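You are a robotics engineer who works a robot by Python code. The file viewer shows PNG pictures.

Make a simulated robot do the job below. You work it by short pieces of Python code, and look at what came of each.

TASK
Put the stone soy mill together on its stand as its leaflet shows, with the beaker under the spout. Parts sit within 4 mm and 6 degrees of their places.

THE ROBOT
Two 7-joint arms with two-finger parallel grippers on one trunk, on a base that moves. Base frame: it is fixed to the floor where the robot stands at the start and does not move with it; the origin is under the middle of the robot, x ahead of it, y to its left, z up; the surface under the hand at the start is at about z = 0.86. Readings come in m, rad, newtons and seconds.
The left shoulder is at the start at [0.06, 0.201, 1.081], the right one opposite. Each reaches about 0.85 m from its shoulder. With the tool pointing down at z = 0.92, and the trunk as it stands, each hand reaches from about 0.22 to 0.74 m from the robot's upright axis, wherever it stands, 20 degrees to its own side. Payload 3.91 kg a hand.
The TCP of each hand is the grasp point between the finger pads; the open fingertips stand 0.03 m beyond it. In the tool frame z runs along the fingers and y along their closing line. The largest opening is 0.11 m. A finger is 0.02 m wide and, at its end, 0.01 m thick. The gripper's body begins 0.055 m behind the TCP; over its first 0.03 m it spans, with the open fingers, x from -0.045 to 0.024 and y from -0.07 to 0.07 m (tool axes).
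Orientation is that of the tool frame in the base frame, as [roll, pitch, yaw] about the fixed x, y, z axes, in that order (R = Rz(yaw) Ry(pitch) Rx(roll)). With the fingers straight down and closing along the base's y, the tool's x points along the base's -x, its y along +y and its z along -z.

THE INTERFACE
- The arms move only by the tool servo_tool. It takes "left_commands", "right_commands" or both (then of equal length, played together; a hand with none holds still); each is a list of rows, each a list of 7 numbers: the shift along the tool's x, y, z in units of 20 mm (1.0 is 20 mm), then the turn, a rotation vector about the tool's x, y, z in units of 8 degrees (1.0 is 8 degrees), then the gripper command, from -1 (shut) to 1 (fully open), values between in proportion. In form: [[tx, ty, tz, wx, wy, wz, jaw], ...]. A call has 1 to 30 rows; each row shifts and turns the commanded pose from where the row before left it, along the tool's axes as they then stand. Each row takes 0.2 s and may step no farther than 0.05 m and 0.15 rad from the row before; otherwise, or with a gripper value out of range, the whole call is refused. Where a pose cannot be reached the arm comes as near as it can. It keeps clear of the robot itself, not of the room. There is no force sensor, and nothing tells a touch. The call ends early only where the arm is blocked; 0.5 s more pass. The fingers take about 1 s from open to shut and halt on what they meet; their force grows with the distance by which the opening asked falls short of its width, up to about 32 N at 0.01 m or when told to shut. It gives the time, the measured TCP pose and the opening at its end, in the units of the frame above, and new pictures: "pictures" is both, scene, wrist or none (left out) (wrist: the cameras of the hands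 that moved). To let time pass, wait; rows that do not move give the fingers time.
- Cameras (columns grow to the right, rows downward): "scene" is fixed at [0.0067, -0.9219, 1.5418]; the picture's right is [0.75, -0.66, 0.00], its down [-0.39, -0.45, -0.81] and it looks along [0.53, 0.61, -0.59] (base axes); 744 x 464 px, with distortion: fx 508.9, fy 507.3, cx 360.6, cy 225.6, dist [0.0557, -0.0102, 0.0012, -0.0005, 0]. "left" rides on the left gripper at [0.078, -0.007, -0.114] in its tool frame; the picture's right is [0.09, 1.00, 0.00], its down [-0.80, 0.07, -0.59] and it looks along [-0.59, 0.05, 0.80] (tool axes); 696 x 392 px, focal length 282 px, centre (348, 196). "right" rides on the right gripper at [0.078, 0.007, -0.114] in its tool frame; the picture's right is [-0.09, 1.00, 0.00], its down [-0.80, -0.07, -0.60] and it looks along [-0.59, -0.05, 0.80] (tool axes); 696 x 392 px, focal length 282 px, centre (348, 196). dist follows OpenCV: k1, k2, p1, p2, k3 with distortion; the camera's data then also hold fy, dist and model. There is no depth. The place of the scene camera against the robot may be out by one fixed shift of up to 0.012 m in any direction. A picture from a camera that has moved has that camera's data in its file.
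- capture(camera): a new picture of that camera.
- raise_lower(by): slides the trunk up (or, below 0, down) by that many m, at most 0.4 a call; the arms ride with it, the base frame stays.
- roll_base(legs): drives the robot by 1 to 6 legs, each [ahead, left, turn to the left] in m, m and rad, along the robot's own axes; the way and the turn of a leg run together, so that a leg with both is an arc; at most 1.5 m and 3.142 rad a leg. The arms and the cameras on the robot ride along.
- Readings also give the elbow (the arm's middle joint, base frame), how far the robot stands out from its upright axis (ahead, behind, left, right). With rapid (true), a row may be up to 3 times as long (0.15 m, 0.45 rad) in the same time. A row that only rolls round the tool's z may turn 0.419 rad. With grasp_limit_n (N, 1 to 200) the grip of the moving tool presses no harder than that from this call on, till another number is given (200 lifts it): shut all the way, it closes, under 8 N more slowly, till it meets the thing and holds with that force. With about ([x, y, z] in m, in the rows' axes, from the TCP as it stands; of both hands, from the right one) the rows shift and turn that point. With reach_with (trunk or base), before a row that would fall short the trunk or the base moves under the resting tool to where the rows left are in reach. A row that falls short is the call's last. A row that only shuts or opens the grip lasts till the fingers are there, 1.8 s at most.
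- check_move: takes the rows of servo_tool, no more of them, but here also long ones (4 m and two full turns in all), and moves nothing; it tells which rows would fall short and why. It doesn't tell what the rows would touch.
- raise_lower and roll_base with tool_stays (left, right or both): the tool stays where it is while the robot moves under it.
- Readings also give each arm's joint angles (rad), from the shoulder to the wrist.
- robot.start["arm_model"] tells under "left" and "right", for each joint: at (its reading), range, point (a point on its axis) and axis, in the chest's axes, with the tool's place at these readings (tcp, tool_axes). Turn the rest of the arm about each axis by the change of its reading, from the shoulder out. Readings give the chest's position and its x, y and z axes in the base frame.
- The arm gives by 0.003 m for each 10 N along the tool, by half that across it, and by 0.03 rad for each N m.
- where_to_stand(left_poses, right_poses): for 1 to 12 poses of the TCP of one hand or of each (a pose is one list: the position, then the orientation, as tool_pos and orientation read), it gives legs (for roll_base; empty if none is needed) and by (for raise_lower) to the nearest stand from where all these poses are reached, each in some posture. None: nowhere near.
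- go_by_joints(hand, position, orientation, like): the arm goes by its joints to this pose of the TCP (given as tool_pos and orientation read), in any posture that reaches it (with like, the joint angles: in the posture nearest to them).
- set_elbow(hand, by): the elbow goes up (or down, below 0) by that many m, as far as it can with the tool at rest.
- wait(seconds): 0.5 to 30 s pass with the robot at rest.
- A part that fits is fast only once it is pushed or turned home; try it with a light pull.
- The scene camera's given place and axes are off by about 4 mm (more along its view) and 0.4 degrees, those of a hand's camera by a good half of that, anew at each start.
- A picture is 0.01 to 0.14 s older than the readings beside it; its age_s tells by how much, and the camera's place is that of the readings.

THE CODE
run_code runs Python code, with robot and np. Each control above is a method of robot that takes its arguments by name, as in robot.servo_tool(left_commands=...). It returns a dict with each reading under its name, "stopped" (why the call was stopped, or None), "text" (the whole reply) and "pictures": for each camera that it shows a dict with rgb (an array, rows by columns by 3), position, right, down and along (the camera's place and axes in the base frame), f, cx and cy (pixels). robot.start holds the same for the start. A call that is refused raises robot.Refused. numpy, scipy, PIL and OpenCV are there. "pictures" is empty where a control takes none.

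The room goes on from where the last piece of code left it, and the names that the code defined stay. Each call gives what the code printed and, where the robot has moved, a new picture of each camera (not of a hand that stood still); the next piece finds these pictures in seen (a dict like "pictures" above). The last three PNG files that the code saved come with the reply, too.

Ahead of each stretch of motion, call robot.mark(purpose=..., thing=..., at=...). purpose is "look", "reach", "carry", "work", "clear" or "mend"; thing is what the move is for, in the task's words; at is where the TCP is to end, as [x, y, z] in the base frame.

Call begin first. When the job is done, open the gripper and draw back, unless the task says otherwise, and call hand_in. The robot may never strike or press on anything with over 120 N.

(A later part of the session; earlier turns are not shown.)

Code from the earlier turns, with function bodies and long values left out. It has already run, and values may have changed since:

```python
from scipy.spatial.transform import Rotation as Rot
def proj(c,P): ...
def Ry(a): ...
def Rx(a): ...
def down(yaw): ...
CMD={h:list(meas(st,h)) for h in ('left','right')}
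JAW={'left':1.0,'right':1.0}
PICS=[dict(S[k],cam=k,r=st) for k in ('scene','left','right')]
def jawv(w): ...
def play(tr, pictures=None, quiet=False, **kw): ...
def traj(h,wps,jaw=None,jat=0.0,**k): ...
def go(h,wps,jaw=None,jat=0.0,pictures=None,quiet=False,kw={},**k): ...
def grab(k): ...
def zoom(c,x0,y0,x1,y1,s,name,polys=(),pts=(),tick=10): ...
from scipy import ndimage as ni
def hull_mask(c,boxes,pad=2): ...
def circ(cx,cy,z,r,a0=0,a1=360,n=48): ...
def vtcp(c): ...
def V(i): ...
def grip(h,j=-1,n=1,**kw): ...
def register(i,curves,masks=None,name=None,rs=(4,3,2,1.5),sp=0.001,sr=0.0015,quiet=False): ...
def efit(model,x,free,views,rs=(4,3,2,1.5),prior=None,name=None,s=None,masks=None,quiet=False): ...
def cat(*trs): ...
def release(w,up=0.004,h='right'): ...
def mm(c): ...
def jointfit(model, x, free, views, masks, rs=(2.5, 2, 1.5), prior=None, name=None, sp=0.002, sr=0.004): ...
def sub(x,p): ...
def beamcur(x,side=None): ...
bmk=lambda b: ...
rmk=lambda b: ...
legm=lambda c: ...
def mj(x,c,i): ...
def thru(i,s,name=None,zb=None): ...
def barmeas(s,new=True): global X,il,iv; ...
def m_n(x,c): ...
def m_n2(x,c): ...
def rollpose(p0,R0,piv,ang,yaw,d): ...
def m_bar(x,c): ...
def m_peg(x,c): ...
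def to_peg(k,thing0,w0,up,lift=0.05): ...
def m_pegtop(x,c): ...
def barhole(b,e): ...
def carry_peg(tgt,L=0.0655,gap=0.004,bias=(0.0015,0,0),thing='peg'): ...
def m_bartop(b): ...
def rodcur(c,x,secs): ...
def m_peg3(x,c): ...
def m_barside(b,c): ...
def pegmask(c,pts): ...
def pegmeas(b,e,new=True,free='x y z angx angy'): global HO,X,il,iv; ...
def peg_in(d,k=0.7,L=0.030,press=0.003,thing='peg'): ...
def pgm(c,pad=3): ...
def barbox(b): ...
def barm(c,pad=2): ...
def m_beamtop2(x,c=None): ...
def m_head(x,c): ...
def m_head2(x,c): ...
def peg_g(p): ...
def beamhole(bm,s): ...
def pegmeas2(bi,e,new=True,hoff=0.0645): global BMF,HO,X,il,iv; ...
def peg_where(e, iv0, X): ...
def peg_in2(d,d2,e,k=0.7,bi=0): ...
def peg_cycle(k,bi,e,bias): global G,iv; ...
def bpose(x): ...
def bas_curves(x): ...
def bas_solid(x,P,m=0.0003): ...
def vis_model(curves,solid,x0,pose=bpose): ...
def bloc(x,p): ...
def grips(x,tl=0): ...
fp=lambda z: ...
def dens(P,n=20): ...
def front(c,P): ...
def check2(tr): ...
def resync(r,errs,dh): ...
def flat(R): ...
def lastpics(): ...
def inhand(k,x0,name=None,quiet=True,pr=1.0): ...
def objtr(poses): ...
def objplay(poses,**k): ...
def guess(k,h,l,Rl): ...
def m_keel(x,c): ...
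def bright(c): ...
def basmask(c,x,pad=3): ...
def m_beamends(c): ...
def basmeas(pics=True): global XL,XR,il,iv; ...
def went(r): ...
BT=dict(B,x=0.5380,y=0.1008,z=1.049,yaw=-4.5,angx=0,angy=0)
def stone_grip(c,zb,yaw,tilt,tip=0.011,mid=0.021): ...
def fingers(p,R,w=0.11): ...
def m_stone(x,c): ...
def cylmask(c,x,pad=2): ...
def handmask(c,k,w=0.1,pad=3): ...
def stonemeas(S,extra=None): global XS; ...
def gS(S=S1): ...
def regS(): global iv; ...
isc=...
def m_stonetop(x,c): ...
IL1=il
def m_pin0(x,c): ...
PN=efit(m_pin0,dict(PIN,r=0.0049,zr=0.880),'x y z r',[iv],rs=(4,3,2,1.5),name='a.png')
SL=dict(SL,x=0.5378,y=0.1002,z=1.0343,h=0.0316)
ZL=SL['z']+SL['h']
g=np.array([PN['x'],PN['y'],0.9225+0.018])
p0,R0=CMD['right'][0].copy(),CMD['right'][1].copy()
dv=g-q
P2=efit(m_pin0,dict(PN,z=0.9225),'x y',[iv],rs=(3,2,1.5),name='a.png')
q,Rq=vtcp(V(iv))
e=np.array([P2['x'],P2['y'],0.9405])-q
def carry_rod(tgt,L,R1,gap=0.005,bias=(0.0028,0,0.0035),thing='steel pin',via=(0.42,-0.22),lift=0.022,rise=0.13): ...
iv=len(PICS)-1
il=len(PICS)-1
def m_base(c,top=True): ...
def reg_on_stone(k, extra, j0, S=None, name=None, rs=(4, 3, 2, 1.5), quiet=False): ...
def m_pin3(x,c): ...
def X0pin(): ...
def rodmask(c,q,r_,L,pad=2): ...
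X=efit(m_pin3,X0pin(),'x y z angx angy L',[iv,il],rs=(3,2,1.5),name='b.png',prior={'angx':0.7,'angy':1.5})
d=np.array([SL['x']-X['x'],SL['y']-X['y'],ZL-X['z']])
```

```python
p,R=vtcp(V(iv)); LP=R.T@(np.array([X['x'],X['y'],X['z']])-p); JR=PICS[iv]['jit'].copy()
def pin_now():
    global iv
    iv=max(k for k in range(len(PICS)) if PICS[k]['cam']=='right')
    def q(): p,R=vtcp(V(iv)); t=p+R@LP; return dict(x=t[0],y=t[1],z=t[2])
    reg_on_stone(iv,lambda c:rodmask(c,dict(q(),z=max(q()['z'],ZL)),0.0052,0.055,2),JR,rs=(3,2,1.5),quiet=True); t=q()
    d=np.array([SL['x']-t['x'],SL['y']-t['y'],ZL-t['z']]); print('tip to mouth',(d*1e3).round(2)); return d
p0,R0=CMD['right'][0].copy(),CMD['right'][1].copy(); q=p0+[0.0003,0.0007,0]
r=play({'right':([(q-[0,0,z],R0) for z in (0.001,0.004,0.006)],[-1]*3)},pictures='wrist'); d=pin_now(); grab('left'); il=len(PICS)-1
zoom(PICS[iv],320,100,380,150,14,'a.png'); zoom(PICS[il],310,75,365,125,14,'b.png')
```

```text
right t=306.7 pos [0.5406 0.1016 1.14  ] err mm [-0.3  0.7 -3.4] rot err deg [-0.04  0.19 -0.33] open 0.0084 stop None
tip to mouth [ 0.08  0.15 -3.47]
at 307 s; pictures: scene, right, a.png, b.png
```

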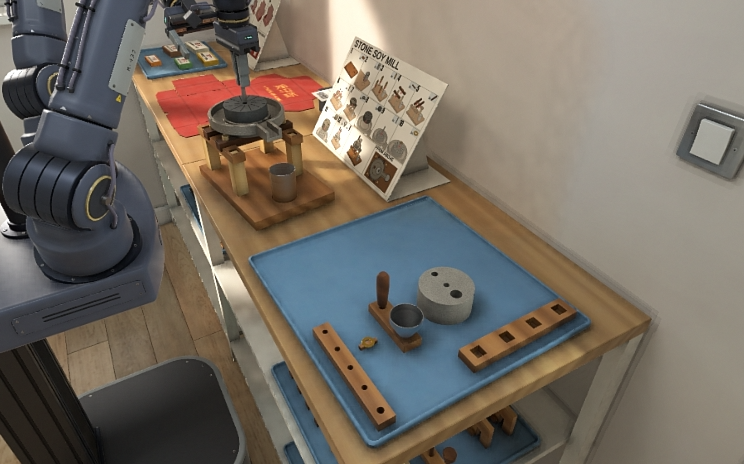

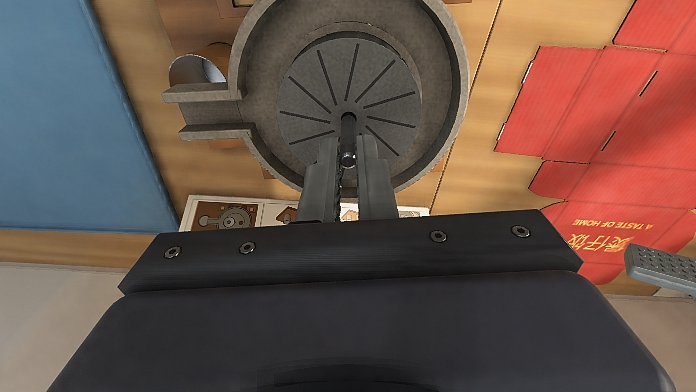

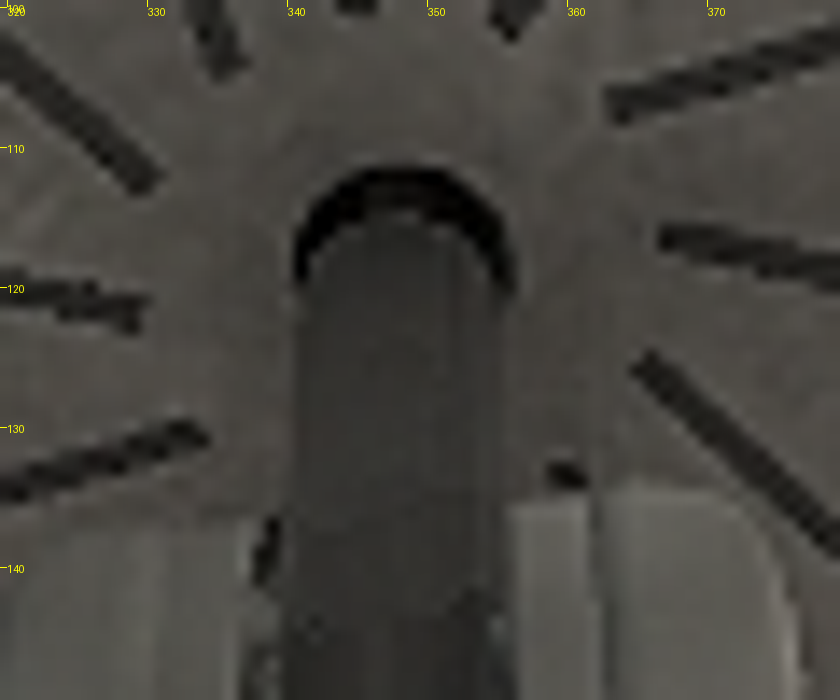

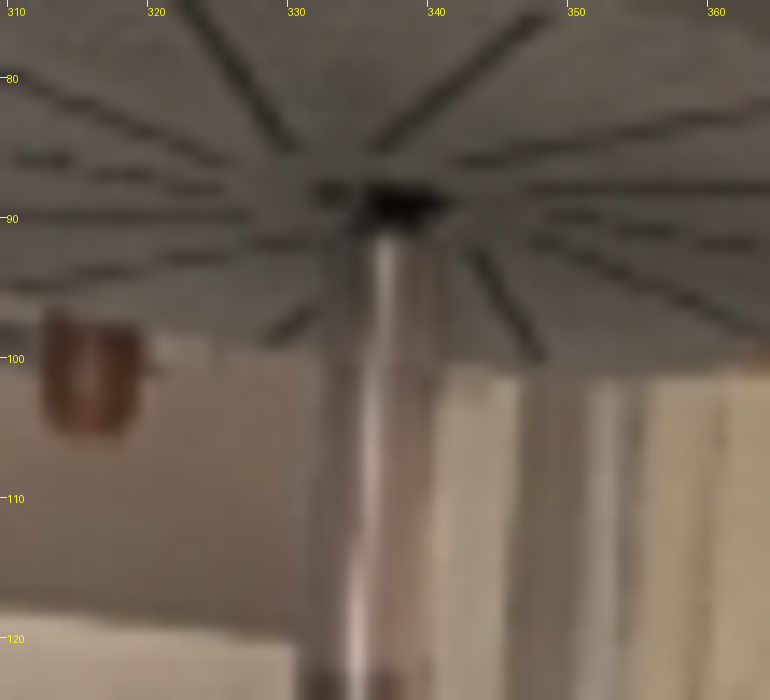

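```python
p0,R0=CMD['right'][0].copy(),CMD['right'][1].copy(); gap=-d[2]
r=play({'right':([(p0-[0,0,z],R0) for z in (0.002,0.0045,0.007,0.009)],[-1]*4)},pictures='wrist'); d=pin_now()
if d[2]>0.0035:
    robot.mark(purpose='work',thing='steel pin',at=(p0-[0,0,gap+0.025]).tolist())
    dep=0.020
    r=go('right',[(p0+[-0.0002,0,-gap-dep],R0)],v=0.006,pictures='wrist'); d=pin_now()
    while d[2]>dep-0.0025 and dep<0.034:
        dep+=0.005; r=play({'right':([(p0+[-0.0003,0,-gap-dep+z],R0) for z in (0.0025,0)],[-1]*2)},pictures='wrist'); d=pin_now(); print('asked',dep)
grab('left'); il=len(PICS)-1
zoom(PICS[iv],300,90,400,200,8,'a.png'); zoom(PICS[il],290,70,390,170,8,'b.png')
```

```text
right t=307.9 pos [0.5398 0.0998 1.1309] err mm [-1.1 -1.1 -3.5] rot err deg [ 0.09  0.18 -0.33] open 0.0084 stop None
tip to mouth [0.57 0.53 5.43]
right t=309.1 pos [0.5414 0.1001 1.1168] err mm [ 0.7 -0.8 -3.1] rot err deg [ 0.09  0.3  -0.33] open 0.0084 stop None
tip to mouth [ 0.05  0.4  21.53]
right t=310.0 pos [0.5402 0.1025 1.1116] err mm [-0.4  1.6 -3.3] rot err deg [-0.04  0.19 -0.33] open 0.0084 stop None
tip to mouth [ 0.42 -0.06 25.12]
asked 0.025
right t=310.8 pos [0.5395 0.1005 1.1073] err mm [-1.1 -0.4 -2.6] rot err deg [ 0.09  0.12 -0.33] open 0.0084 stop None
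tip to mouth [ 0.57  0.11 30.39]
asked 0.030000000000000002
right t=311.3 pos [0.5402 0.1011 1.1055] err mm [-0.4  0.2  0.6] rot err deg [ 0.02 -0.1  -0.33] open 0.0084 stop None
tip to mouth [ 0.64  0.06 30.67]
asked 0.035
at 311 s; pictures: scene, right, a.png, b.png
```

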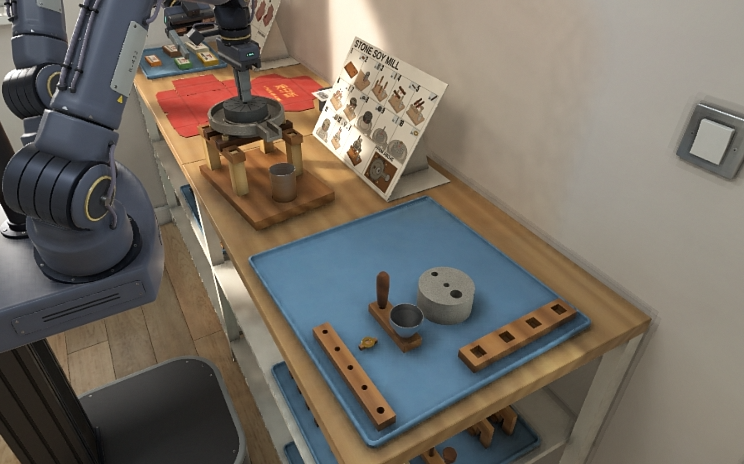

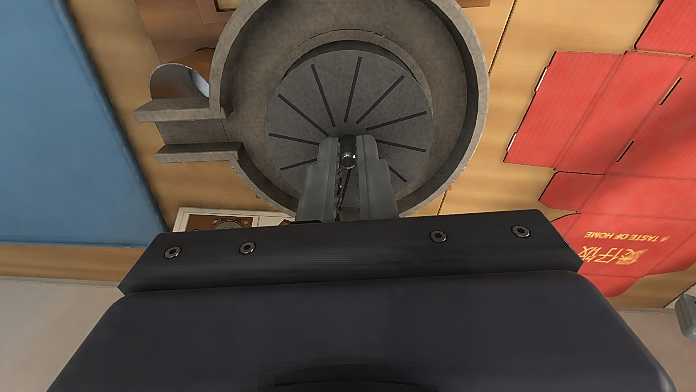

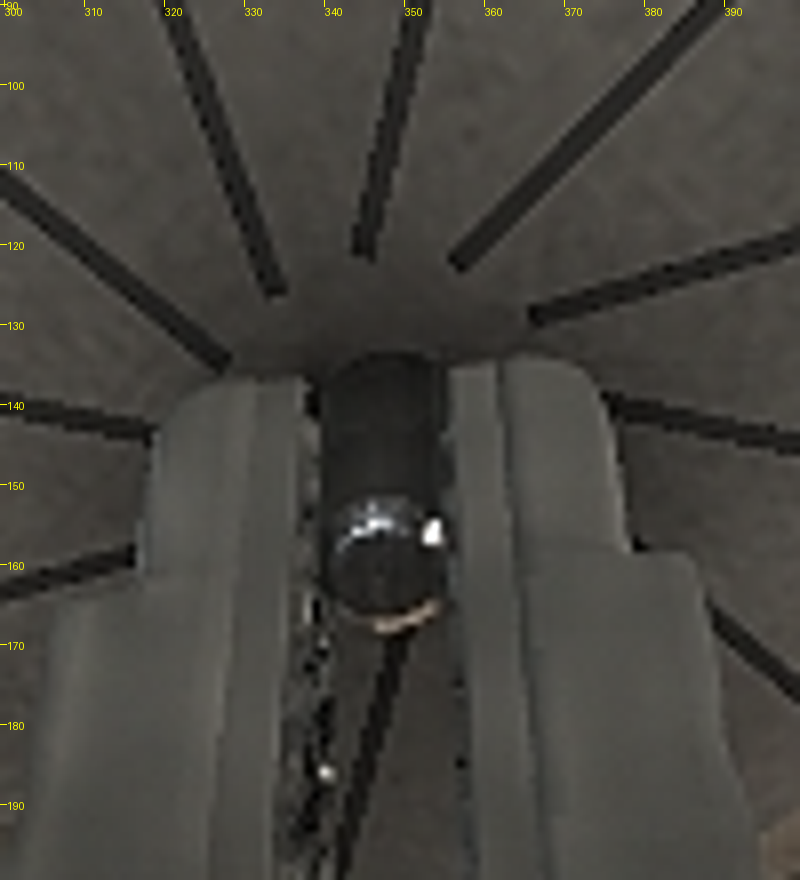

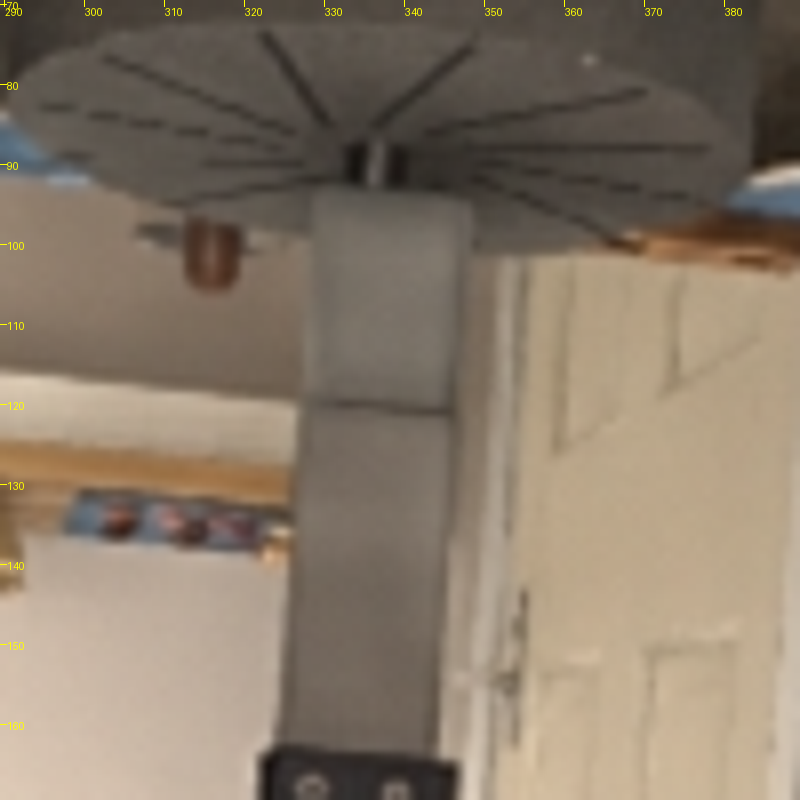

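```python
for k in (121,127,134,181,184): print(k,PICS[k]['cam'],vtcp(V(k))[0].round(3),proj(V(k),np.array([[0.3885,-0.5016,0.873]]))[0])
def zat(k,P,w,s,name,**kw):
    u=proj(V(k),np.array(P,float)[None])[0]; zoom(V(k),int(u[0])-w,int(u[1])-w,int(u[0])+w,int(u[1])+w,s,name,**kw)
zat(121,[0.3885,-0.5016,0.873],30,14,'a.png'); zat(184,[0.3885,-0.5016,0.873],35,12,'b.png'); zat(isc,[0.3885,-0.5016,0.873],20,20,'c.png')
```

```text
121 right [ 0.336 -0.485  0.962] [338.1573 175.5604]
127 right [ 0.327 -0.526  0.961] [387.8733 178.9153]
134 right [ 0.32  -0.568  0.959] [438.0861 180.2265]
181 right [ 0.309 -0.614  0.975] [498.8088 157.9653]
184 right [ 0.315 -0.616  0.939] [521.4969 173.2567]
at 311 s; pictures: a.png, b.png, c.png
```

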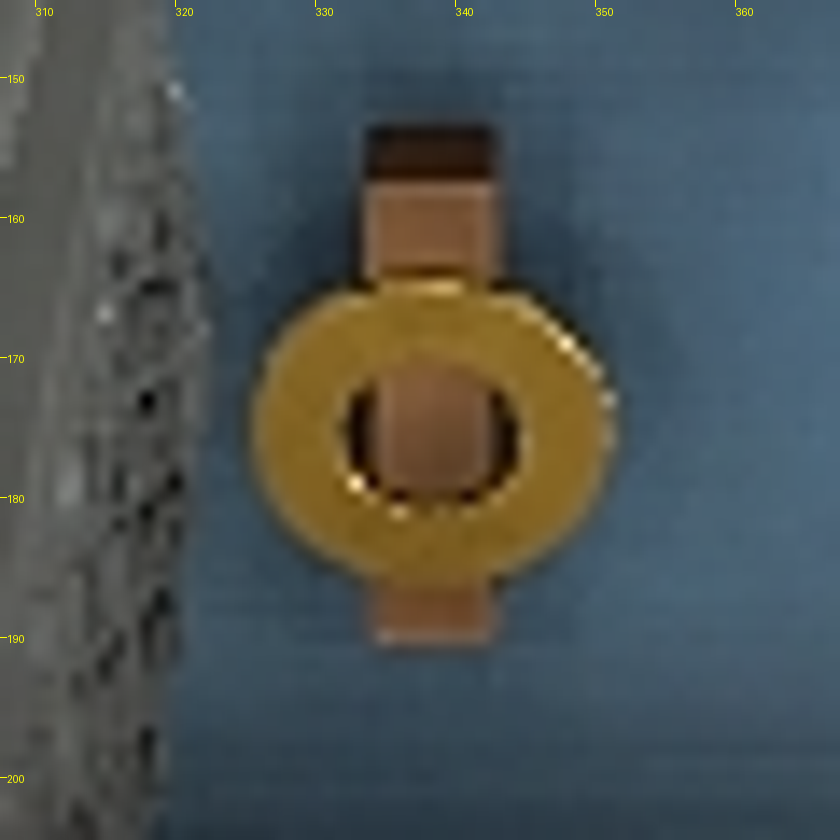

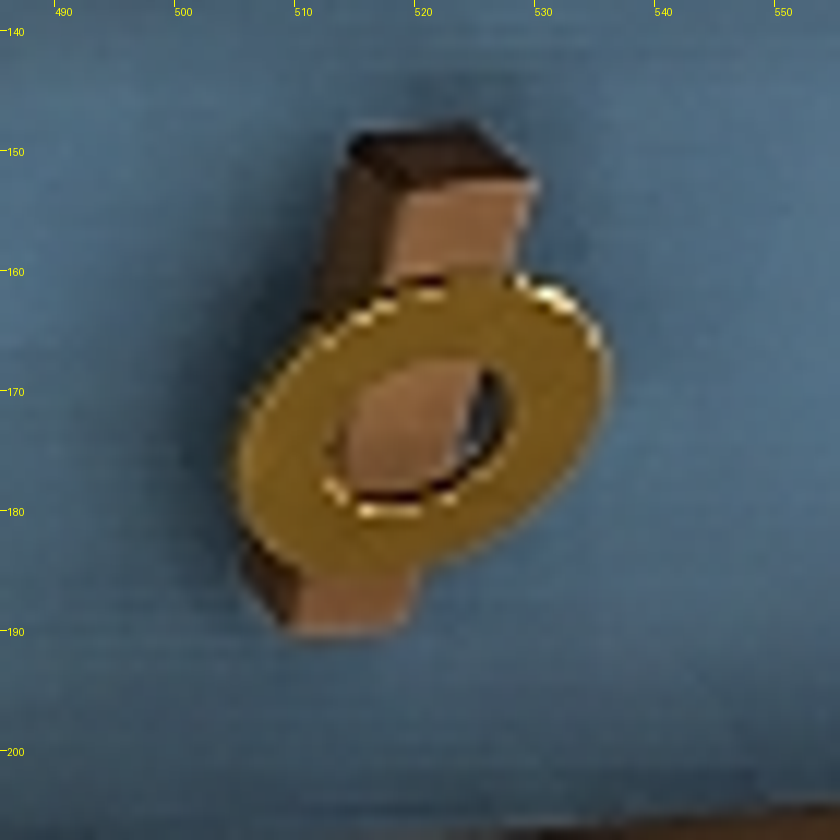

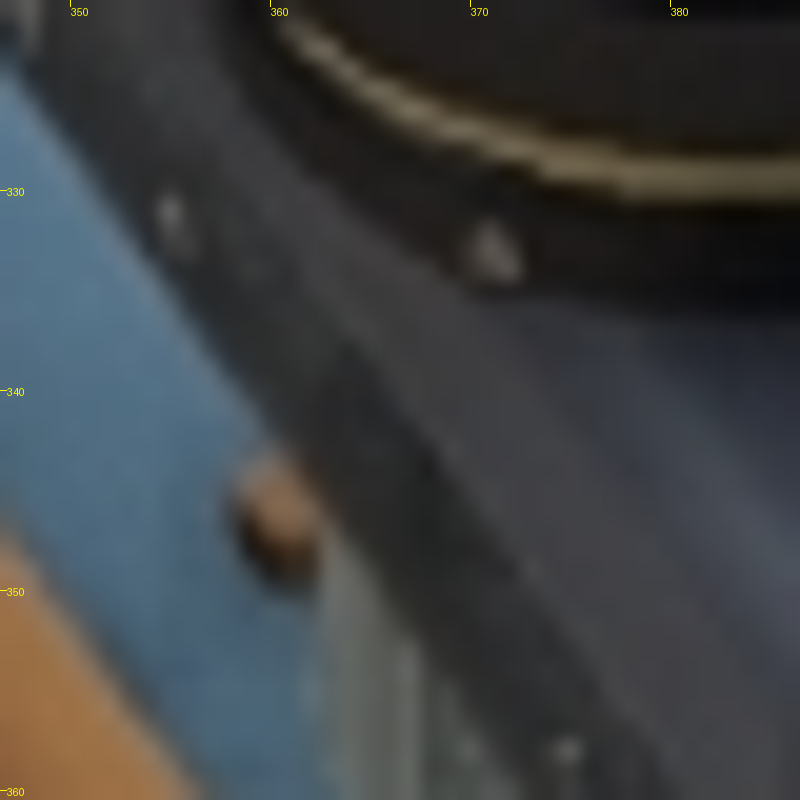

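```python
def m_wash(x,c):
    o=np.array([x['x'],x['y'],x['z']]); R=Rx(x.get('angx',0))@Ry(x.get('angy',0))
    return [o+p@R.T for p in (circ(0,0,-0.0003,x['ro'],n=50),circ(0,0,-0.0003,x['ri'],n=30))]
W=dict(x=0.3885,y=-0.5016,z=0.8734,ro=0.012,ri=0.0058)
W=efit(m_wash,W,'x y z ro ri',[121,127,134,181,184],rs=(3,2,1.5),name='c.png')
RW=down(0)
hov=np.array([W['x'],W['y'],W['z']+0.0285+0.04])+[0.004,-0.001,0.003]
p0,R0=CMD['right'][0].copy(),CMD['right'][1].copy(); up=np.array([0,0,0.0035])
t=traj('right',[(p0+[0,0,0.045],R0),(np.array([0.43,-0.18,1.13]),RW),(hov+[-0.004,0.01,0.08],RW),(hov,RW)],start=(p0+up,R0),blend=[0.015,0.1,0.05])
t=(t[0],[jawv(0.03) if i<0.3*len(t[0]) else jawv(0.042) for i in range(len(t[0]))])
if check2({'right':t}):
    robot.mark(purpose='clear',thing='steel pin',at=(p0+[0,0,0.045]).tolist())
    r=release(0.03,0.0035); print(r['right_opening']); assert r['right_opening']>0.026
    robot.mark(purpose='reach',thing='brass washer',at=hov.tolist())
    r=play({'right':t},pictures='wrist'); iv=len(PICS)-1; grab('left'); il=len(PICS)-1; grab('scene'); isc=len(PICS)-1
    W2=efit(m_wash,W,'x y z',[iv],rs=(4,3,2,1.5),name='a.png',prior={'z':0.0007}); zoom(PICS[il],290,60,390,130,10,'b.png')
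```

```text
x=0.3895(0.10) y=-0.5016(0.05) z=0.8721(0.12) ro=0.0111(0.04) ri=0.0054(0.04) | n [77, 0, 44, 80, 80] mad [0.14, None, 0.32, 0.36, 0.15]
21 every row is in reach
0.0307
right t=317.6 pos [ 0.3876 -0.5035  0.9418] err mm [-5.9 -0.9 -1.8] rot err deg [-0.15  0.29 -0.26] open 0.0426 stop None
x=0.3903(0.21) y=-0.5015(0.05) z=0.8715(0.48) | n [80] mad [0.16]
at 318 s; pictures: scene, right, c.png, a.png, b.png
```

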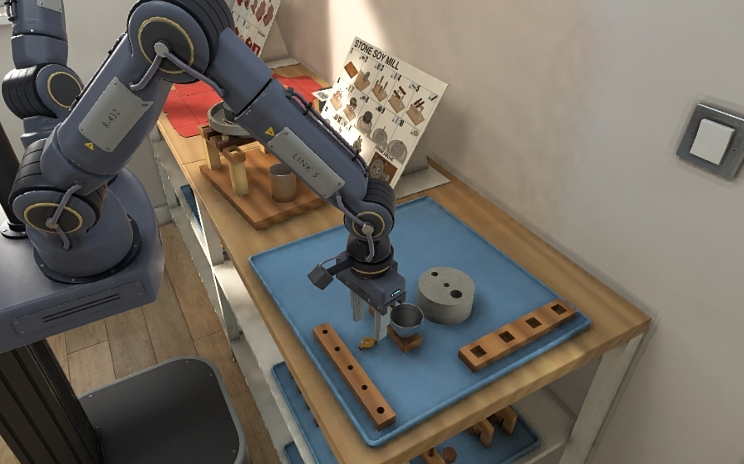

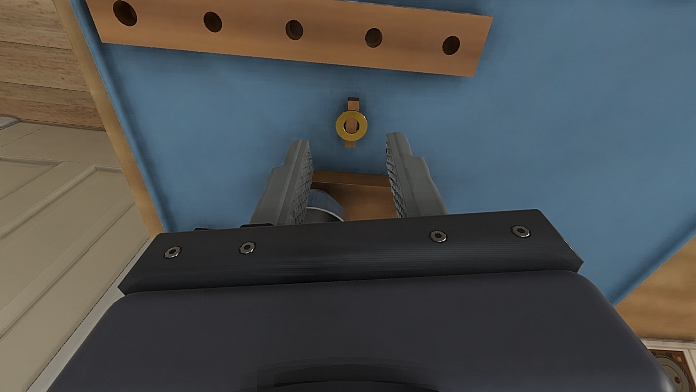

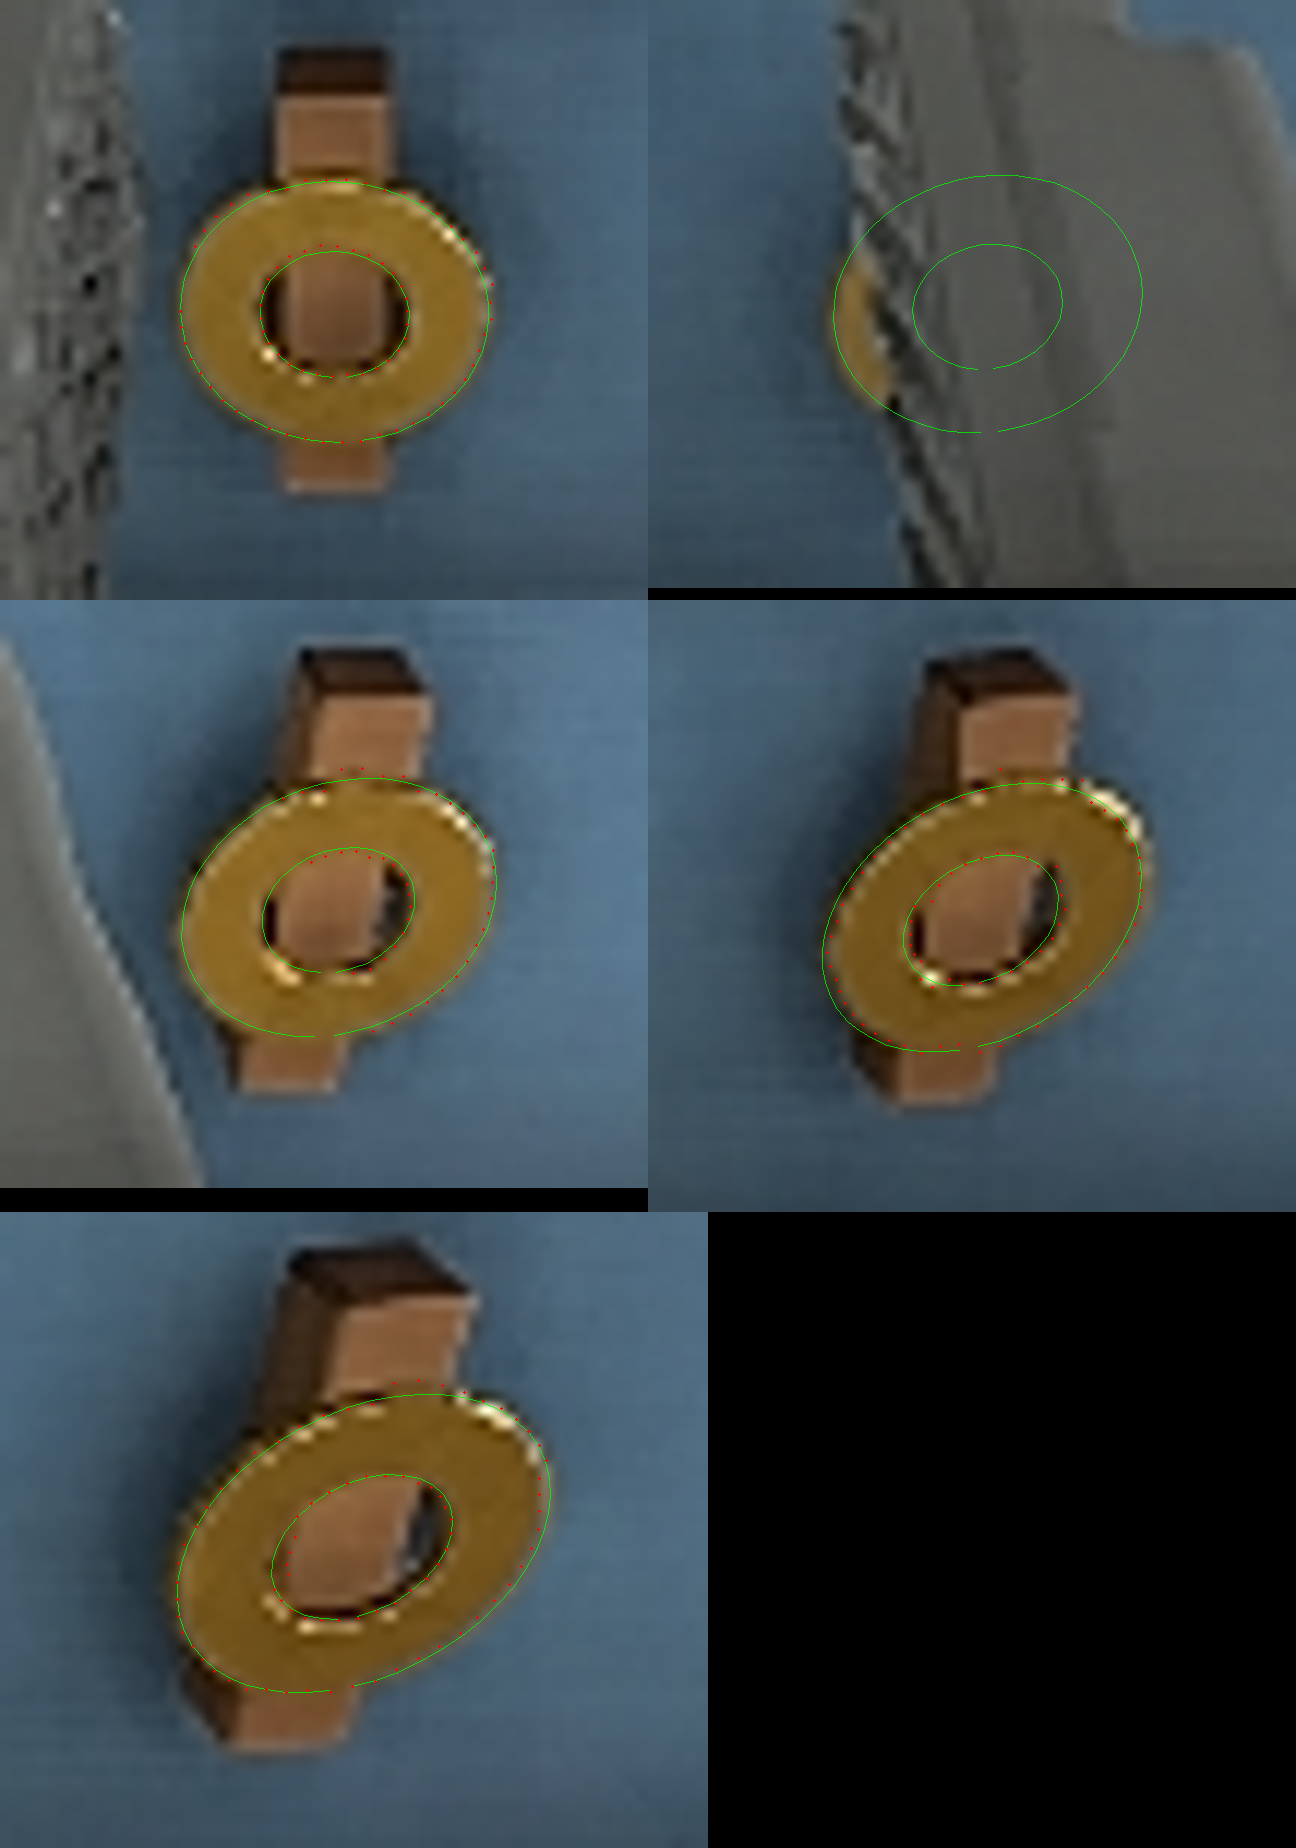

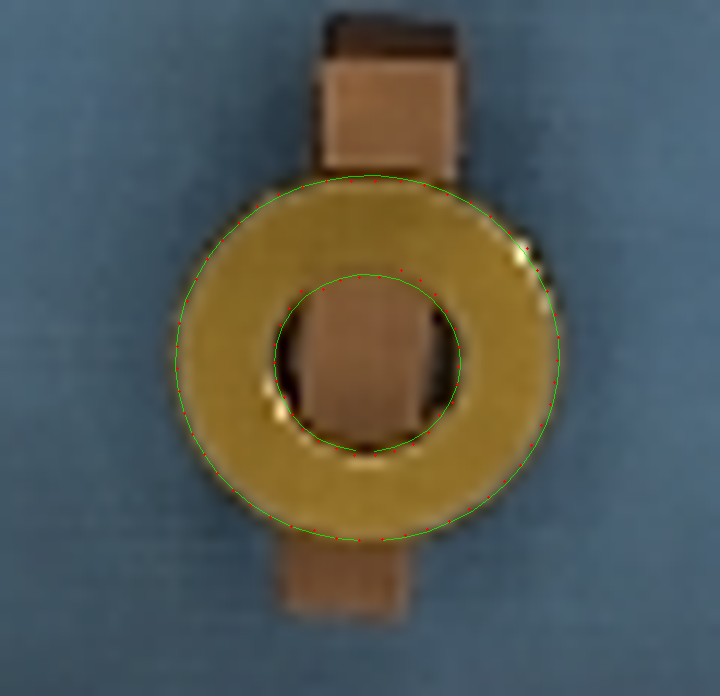

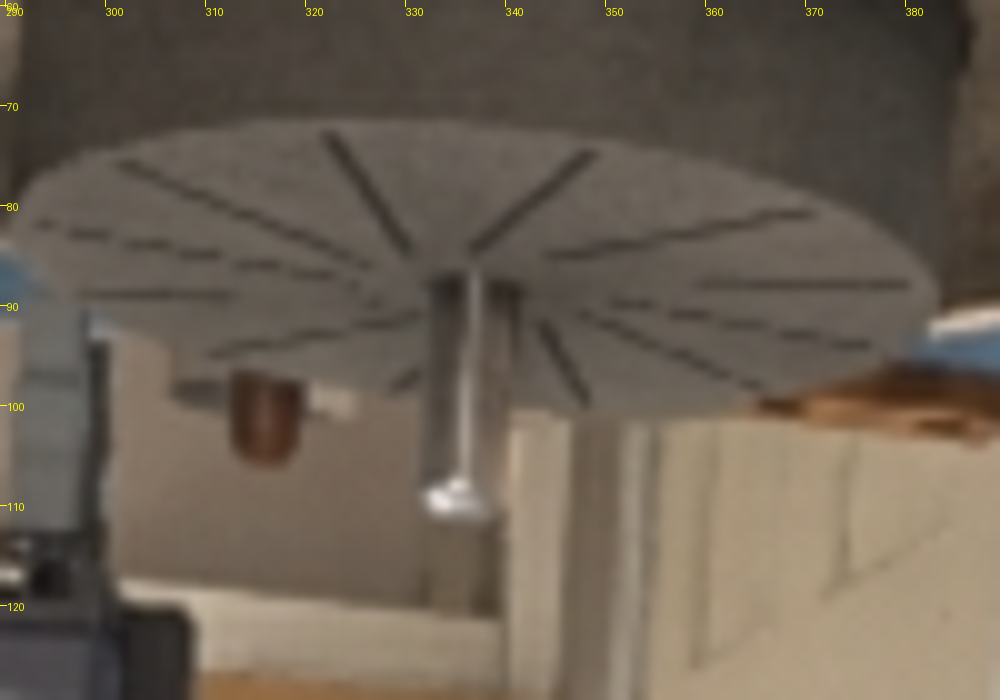

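```python
g=np.array([W2['x'],W2['y'],0.8682+0.032]); q,Rq=vtcp(V(iv)); p0,R0=CMD['right'][0].copy(),CMD['right'][1].copy(); dv=g-q; print(dv*1e3); ivh=iv
robot.mark(purpose='reach',thing='brass washer',at=g.tolist())
r=go('right',[(p0+[dv[0]-0.0005,dv[1],-0.018],R0),(p0+dv+[-0.0005,0,0.0008],R0)],v=0.014,blend=0.008,pictures='wrist'); iv=len(PICS)-1
W3=efit(m_wash,W2,'x y z',[iv],rs=(3,2,1.5),name='a.png'); q,Rq=vtcp(V(iv)); e=np.array([W3['x'],W3['y'],W3['z']])-q; print(e*1e3)
efit(m_wash,W2,'x y z ro ri',[ivh,iv],rs=(2,1.5)); grab('scene'); isc=len(PICS)-1; zat(isc,[W2['x'],W2['y'],0.875],25,16,'b.png'); zoom(PICS[iv],290,100,410,190,8,'c.png')
```

```text
[  1.8259   1.8778 -41.8052]
right t=319.0 pos [ 0.3903 -0.4998  0.9   ] err mm [-4.5  0.9 -2.6] rot err deg [-0.15  0.29 -0.26] open 0.0426 stop None
x=0.3895(0.22) y=-0.5017(0.05) z=0.8729(0.41) | n [80] mad [0.11]
[ -1.035   -1.0776 -27.5147]
x=0.3901(0.29) y=-0.5017(0.05) z=0.8717(0.60) ro=0.0111(0.05) ri=0.0055(0.04) | n [80, 80] mad [0.25, 0.16]
at 319 s; pictures: scene, right, a.png, b.png, c.png
```

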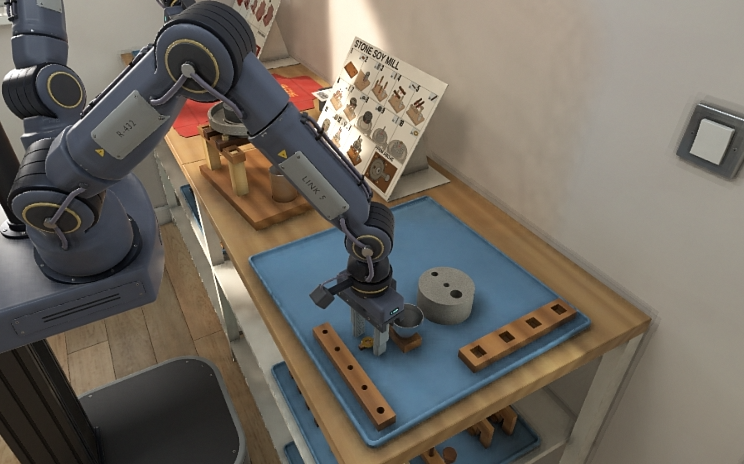

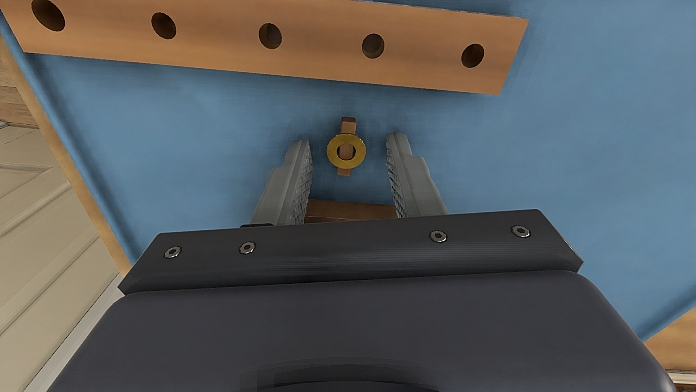

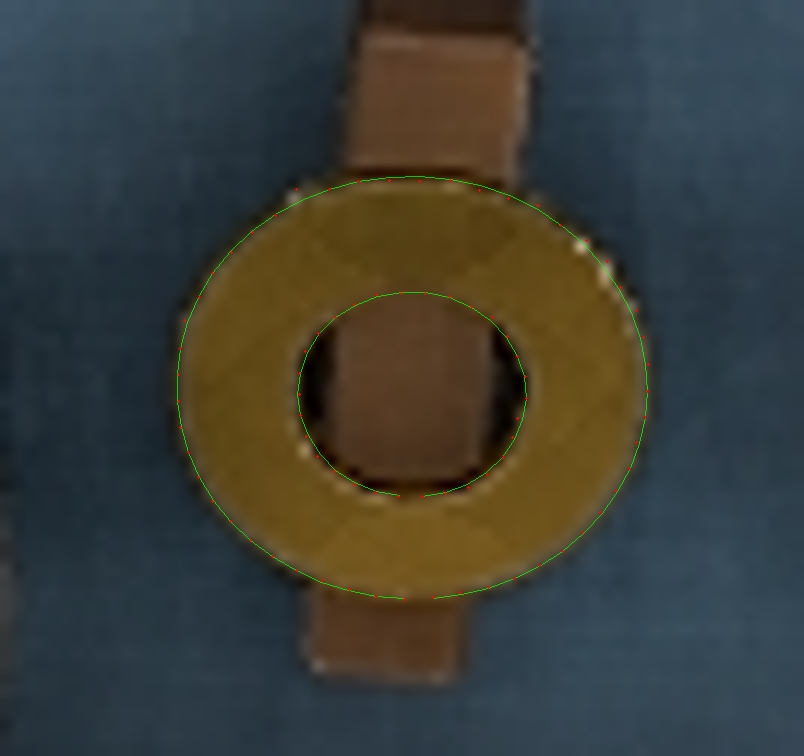

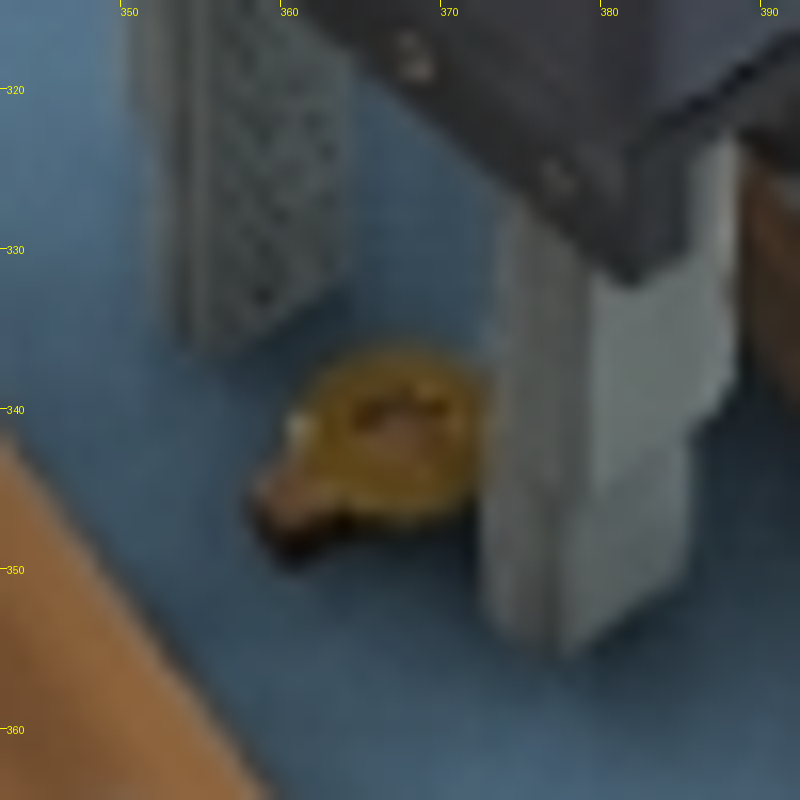

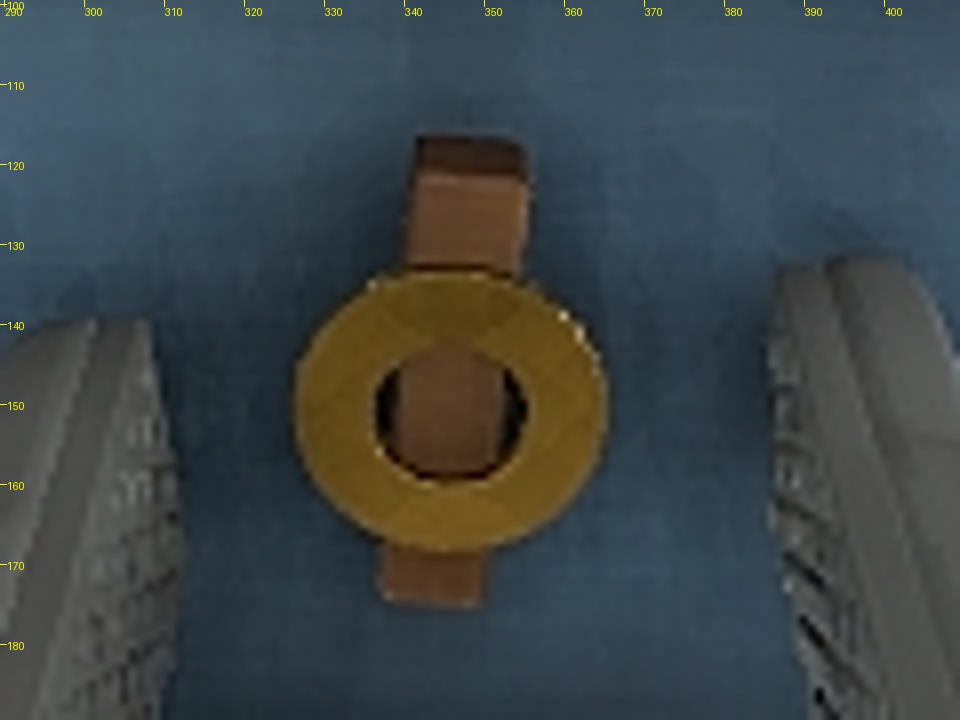

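```python
r=grip('right',pictures='wrist'); iv=len(PICS)-1
W4=efit(m_wash,dict(W3,y=W3['y']+0.001,angx=0,angy=0),'x y z angx angy',[iv],rs=(3,2,1.5),name='a.png'); q,Rq=vtcp(V(iv)); LW=Rq.T@(np.array([W4['x'],W4['y'],W4['z']])-q); print(LW*1e3)
if 0.018<r['right_opening']<0.0235 and abs(W4['angx'])<6 and abs(W4['angy'])<6:
    r=carry_rod([SL['x']+0.001,SL['y'],1.0895],0.030,Ry(-0.3)@down(0),gap=0.005,bias=(0.002,0,0.0035),thing='brass washer',via=(0.42,-0.22),lift=0.02,rise=0.13)
    iv=len(PICS)-1; grab('left'); il=len(PICS)-1
    zoom(PICS[iv],300,100,400,190,9,'b.png'); zoom(PICS[il],300,75,380,145,11,'c.png')
```

```text
right t=320.0 pos [ 0.39   -0.4999  0.8999] err mm [-4.8  0.8 -2.7] rot err deg [-0.15  0.4  -0.26] open 0.0205 stop None
x=0.3890(0.75) y=-0.5003(0.10) z=0.8743(1.47) angx=-1.1276(1.06) angy=1.5449(1.38) | n [56] mad [0.11]
[ 0.2464  0.0976 26.2746]
25 every row is in reach
right t=326.1 pos [0.5405 0.0992 1.1228] err mm [-0.3 -1.  -5.2] rot err deg [-0.15  0.36 -0.38] open 0.0205 stop None
at 326 s; pictures: scene, right, a.png, b.png, c.png
```

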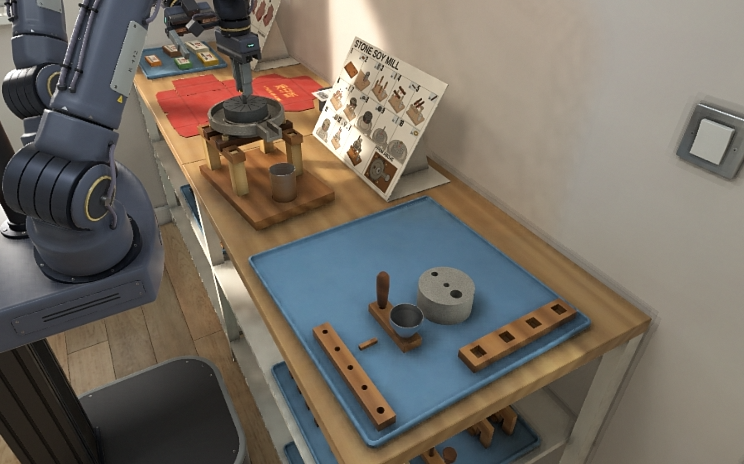

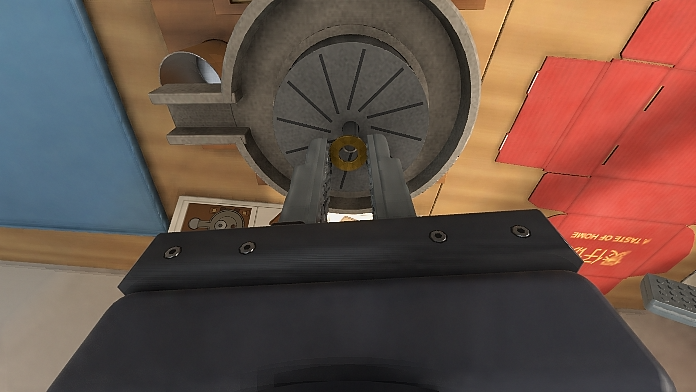

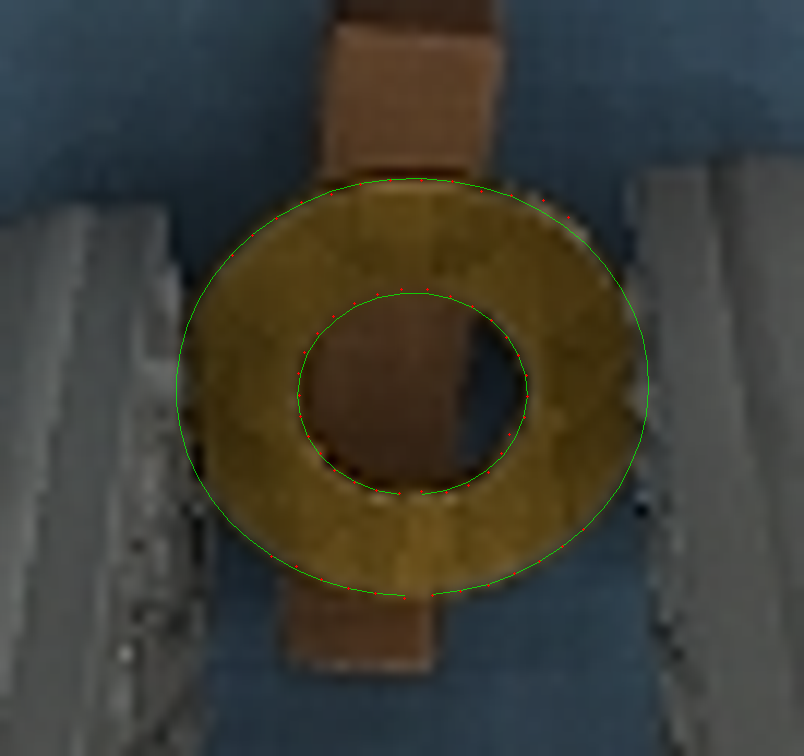

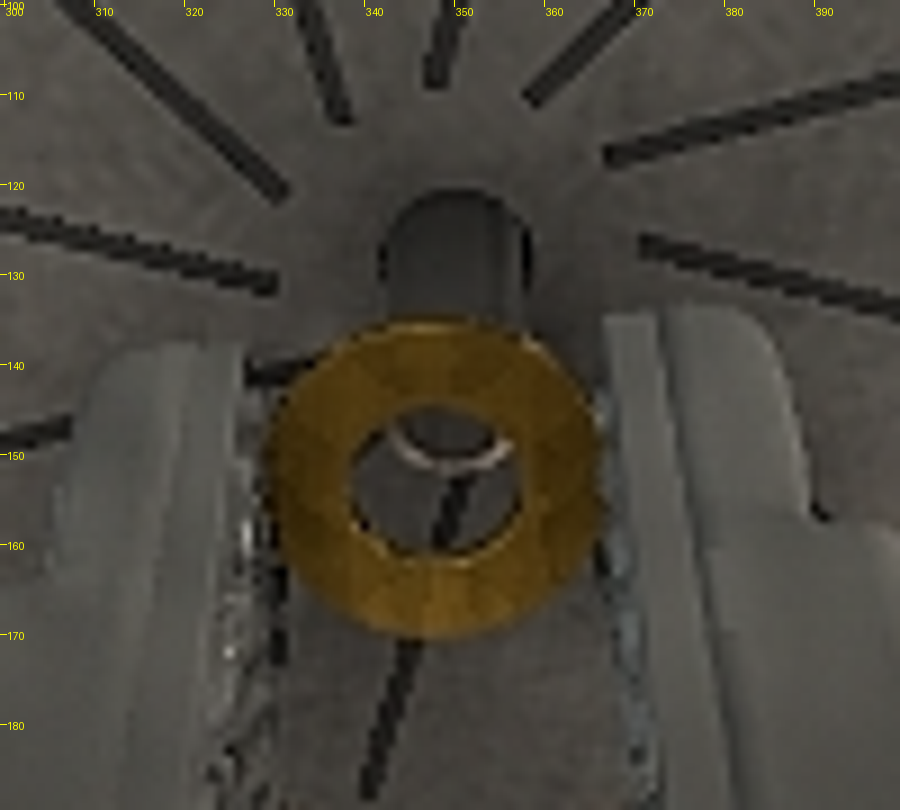

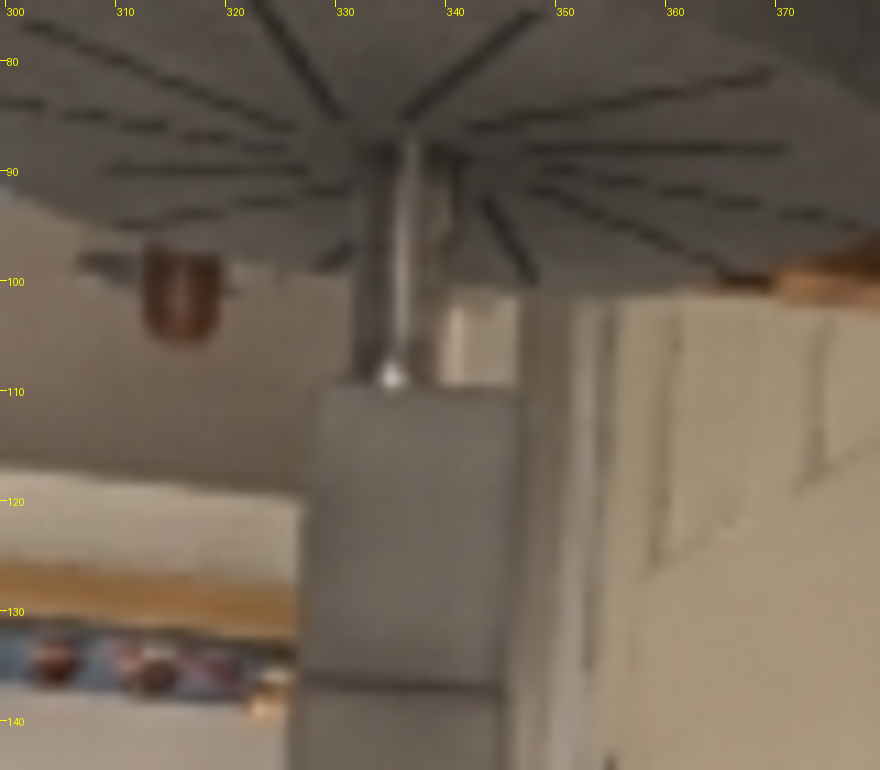

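```python
print([(k,PICS[k]['cam']) for k in range(len(PICS)-12,len(PICS))])
ILP=[k for k in range(len(PICS)) if PICS[k]['cam']=='left'][-2]
def washq():
    p,R=vtcp(V(iv)); t=p+R@[-0.001,0,0.028]; return dict(x=t[0],y=t[1],z=t[2])
PP=dict(x=SL['x'],y=SL['y'],z=ZL,angx=0,angy=0,L=0.0235)
def wm(c): return rodmask(c,dict(washq(),z=washq()['z']-0.002),0.0115,0.002,2)
reg_on_stone(iv,lambda c:wm(c)|rodmask(c,PP,0.006,0.024,2),JR,name=None)
reg_on_stone(ILP,lambda c:rodmask(c,PP,0.006,0.024,2),PICS[IL1]['jit'],rs=(2,1.5))
def m_pinup(x,c):
    if c['cam']=='right': return rodcur(c,x,dict(sil=[(0.002,0.012,0.005,8)],far=[(x['L']-0.0006,0.0047,50)]))
    return rodcur(c,x,dict(sil=[(0.002,x['L']-0.002,0.005,16)],far=[(x['L']-0.0003,0.0044,40)]))
P3=efit(m_pinup,PP,'x y angx angy L',[iv,ILP],rs=(2.5,2,1.5),name='a.png',prior={'angx':1.2,'angy':1.2,'x':0.0005,'y':0.0005})
ptop=np.array([P3['x'],P3['y'],ZL])+Rx(P3['angx'])@Ry(P3['angy'])@[0,0,P3['L']]; print('pin top',ptop)
for zs in (0.0005,0.003):
    W5=efit(m_wash,dict(W,angx=0,angy=0,**washq()),'x y z angx angy',[iv],rs=(3,2,1.5),name='b.png',prior={'z':zs,'angx':2,'angy':3}); print((ptop-[W5['x'],W5['y'],W5['z']])*1e3,(np.array([W5['x'],W5['y'],W5['z']])-vtcp(V(iv))[0])*1e3)
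```

```text
[(192, 'right'), (193, 'right'), (194, 'right'), (195, 'left'), (196, 'right'), (197, 'left'), (198, 'scene'), (199, 'right'), (200, 'scene'), (201, 'right'), (202, 'right'), (203, 'left')]
reg 202 right [-1.3 -0.5  0.4] [ 0.25 -0.14  0.2 ] sd [0.08 0.09 0.08] n 430 mad 0.38
reg 197 left [-0.2 -1.5 -1.3] [-0.16 -0.04 -0.  ] sd [0.53 0.19 0.21] n 337 mad 0.27
x=0.5379(0.17) y=0.0996(0.11) angx=-0.6434(0.58) angy=-2.0394(0.54) L=0.0232(0.10) | n [30, 46] mad [0.09, 0.27]
pin top [0.5371 0.0999 1.0891]
x=0.5400(0.26) y=0.0984(0.09) z=1.0955(0.49) angx=0.2500(1.19) angy=-0.9131(0.75) | n [56] mad [0.22]
[-2.935   1.4972 -6.4539] [  0.592    0.0094 -27.8259]
x=0.5388(0.84) y=0.0985(0.11) z=1.0978(1.61) angx=0.0877(1.18) angy=0.8650(1.44) | n [56] mad [0.19]
[-1.7289  1.3656 -8.7434] [ -0.6141   0.141  -25.5363]
at 326 s; pictures: a.png, b.png
```

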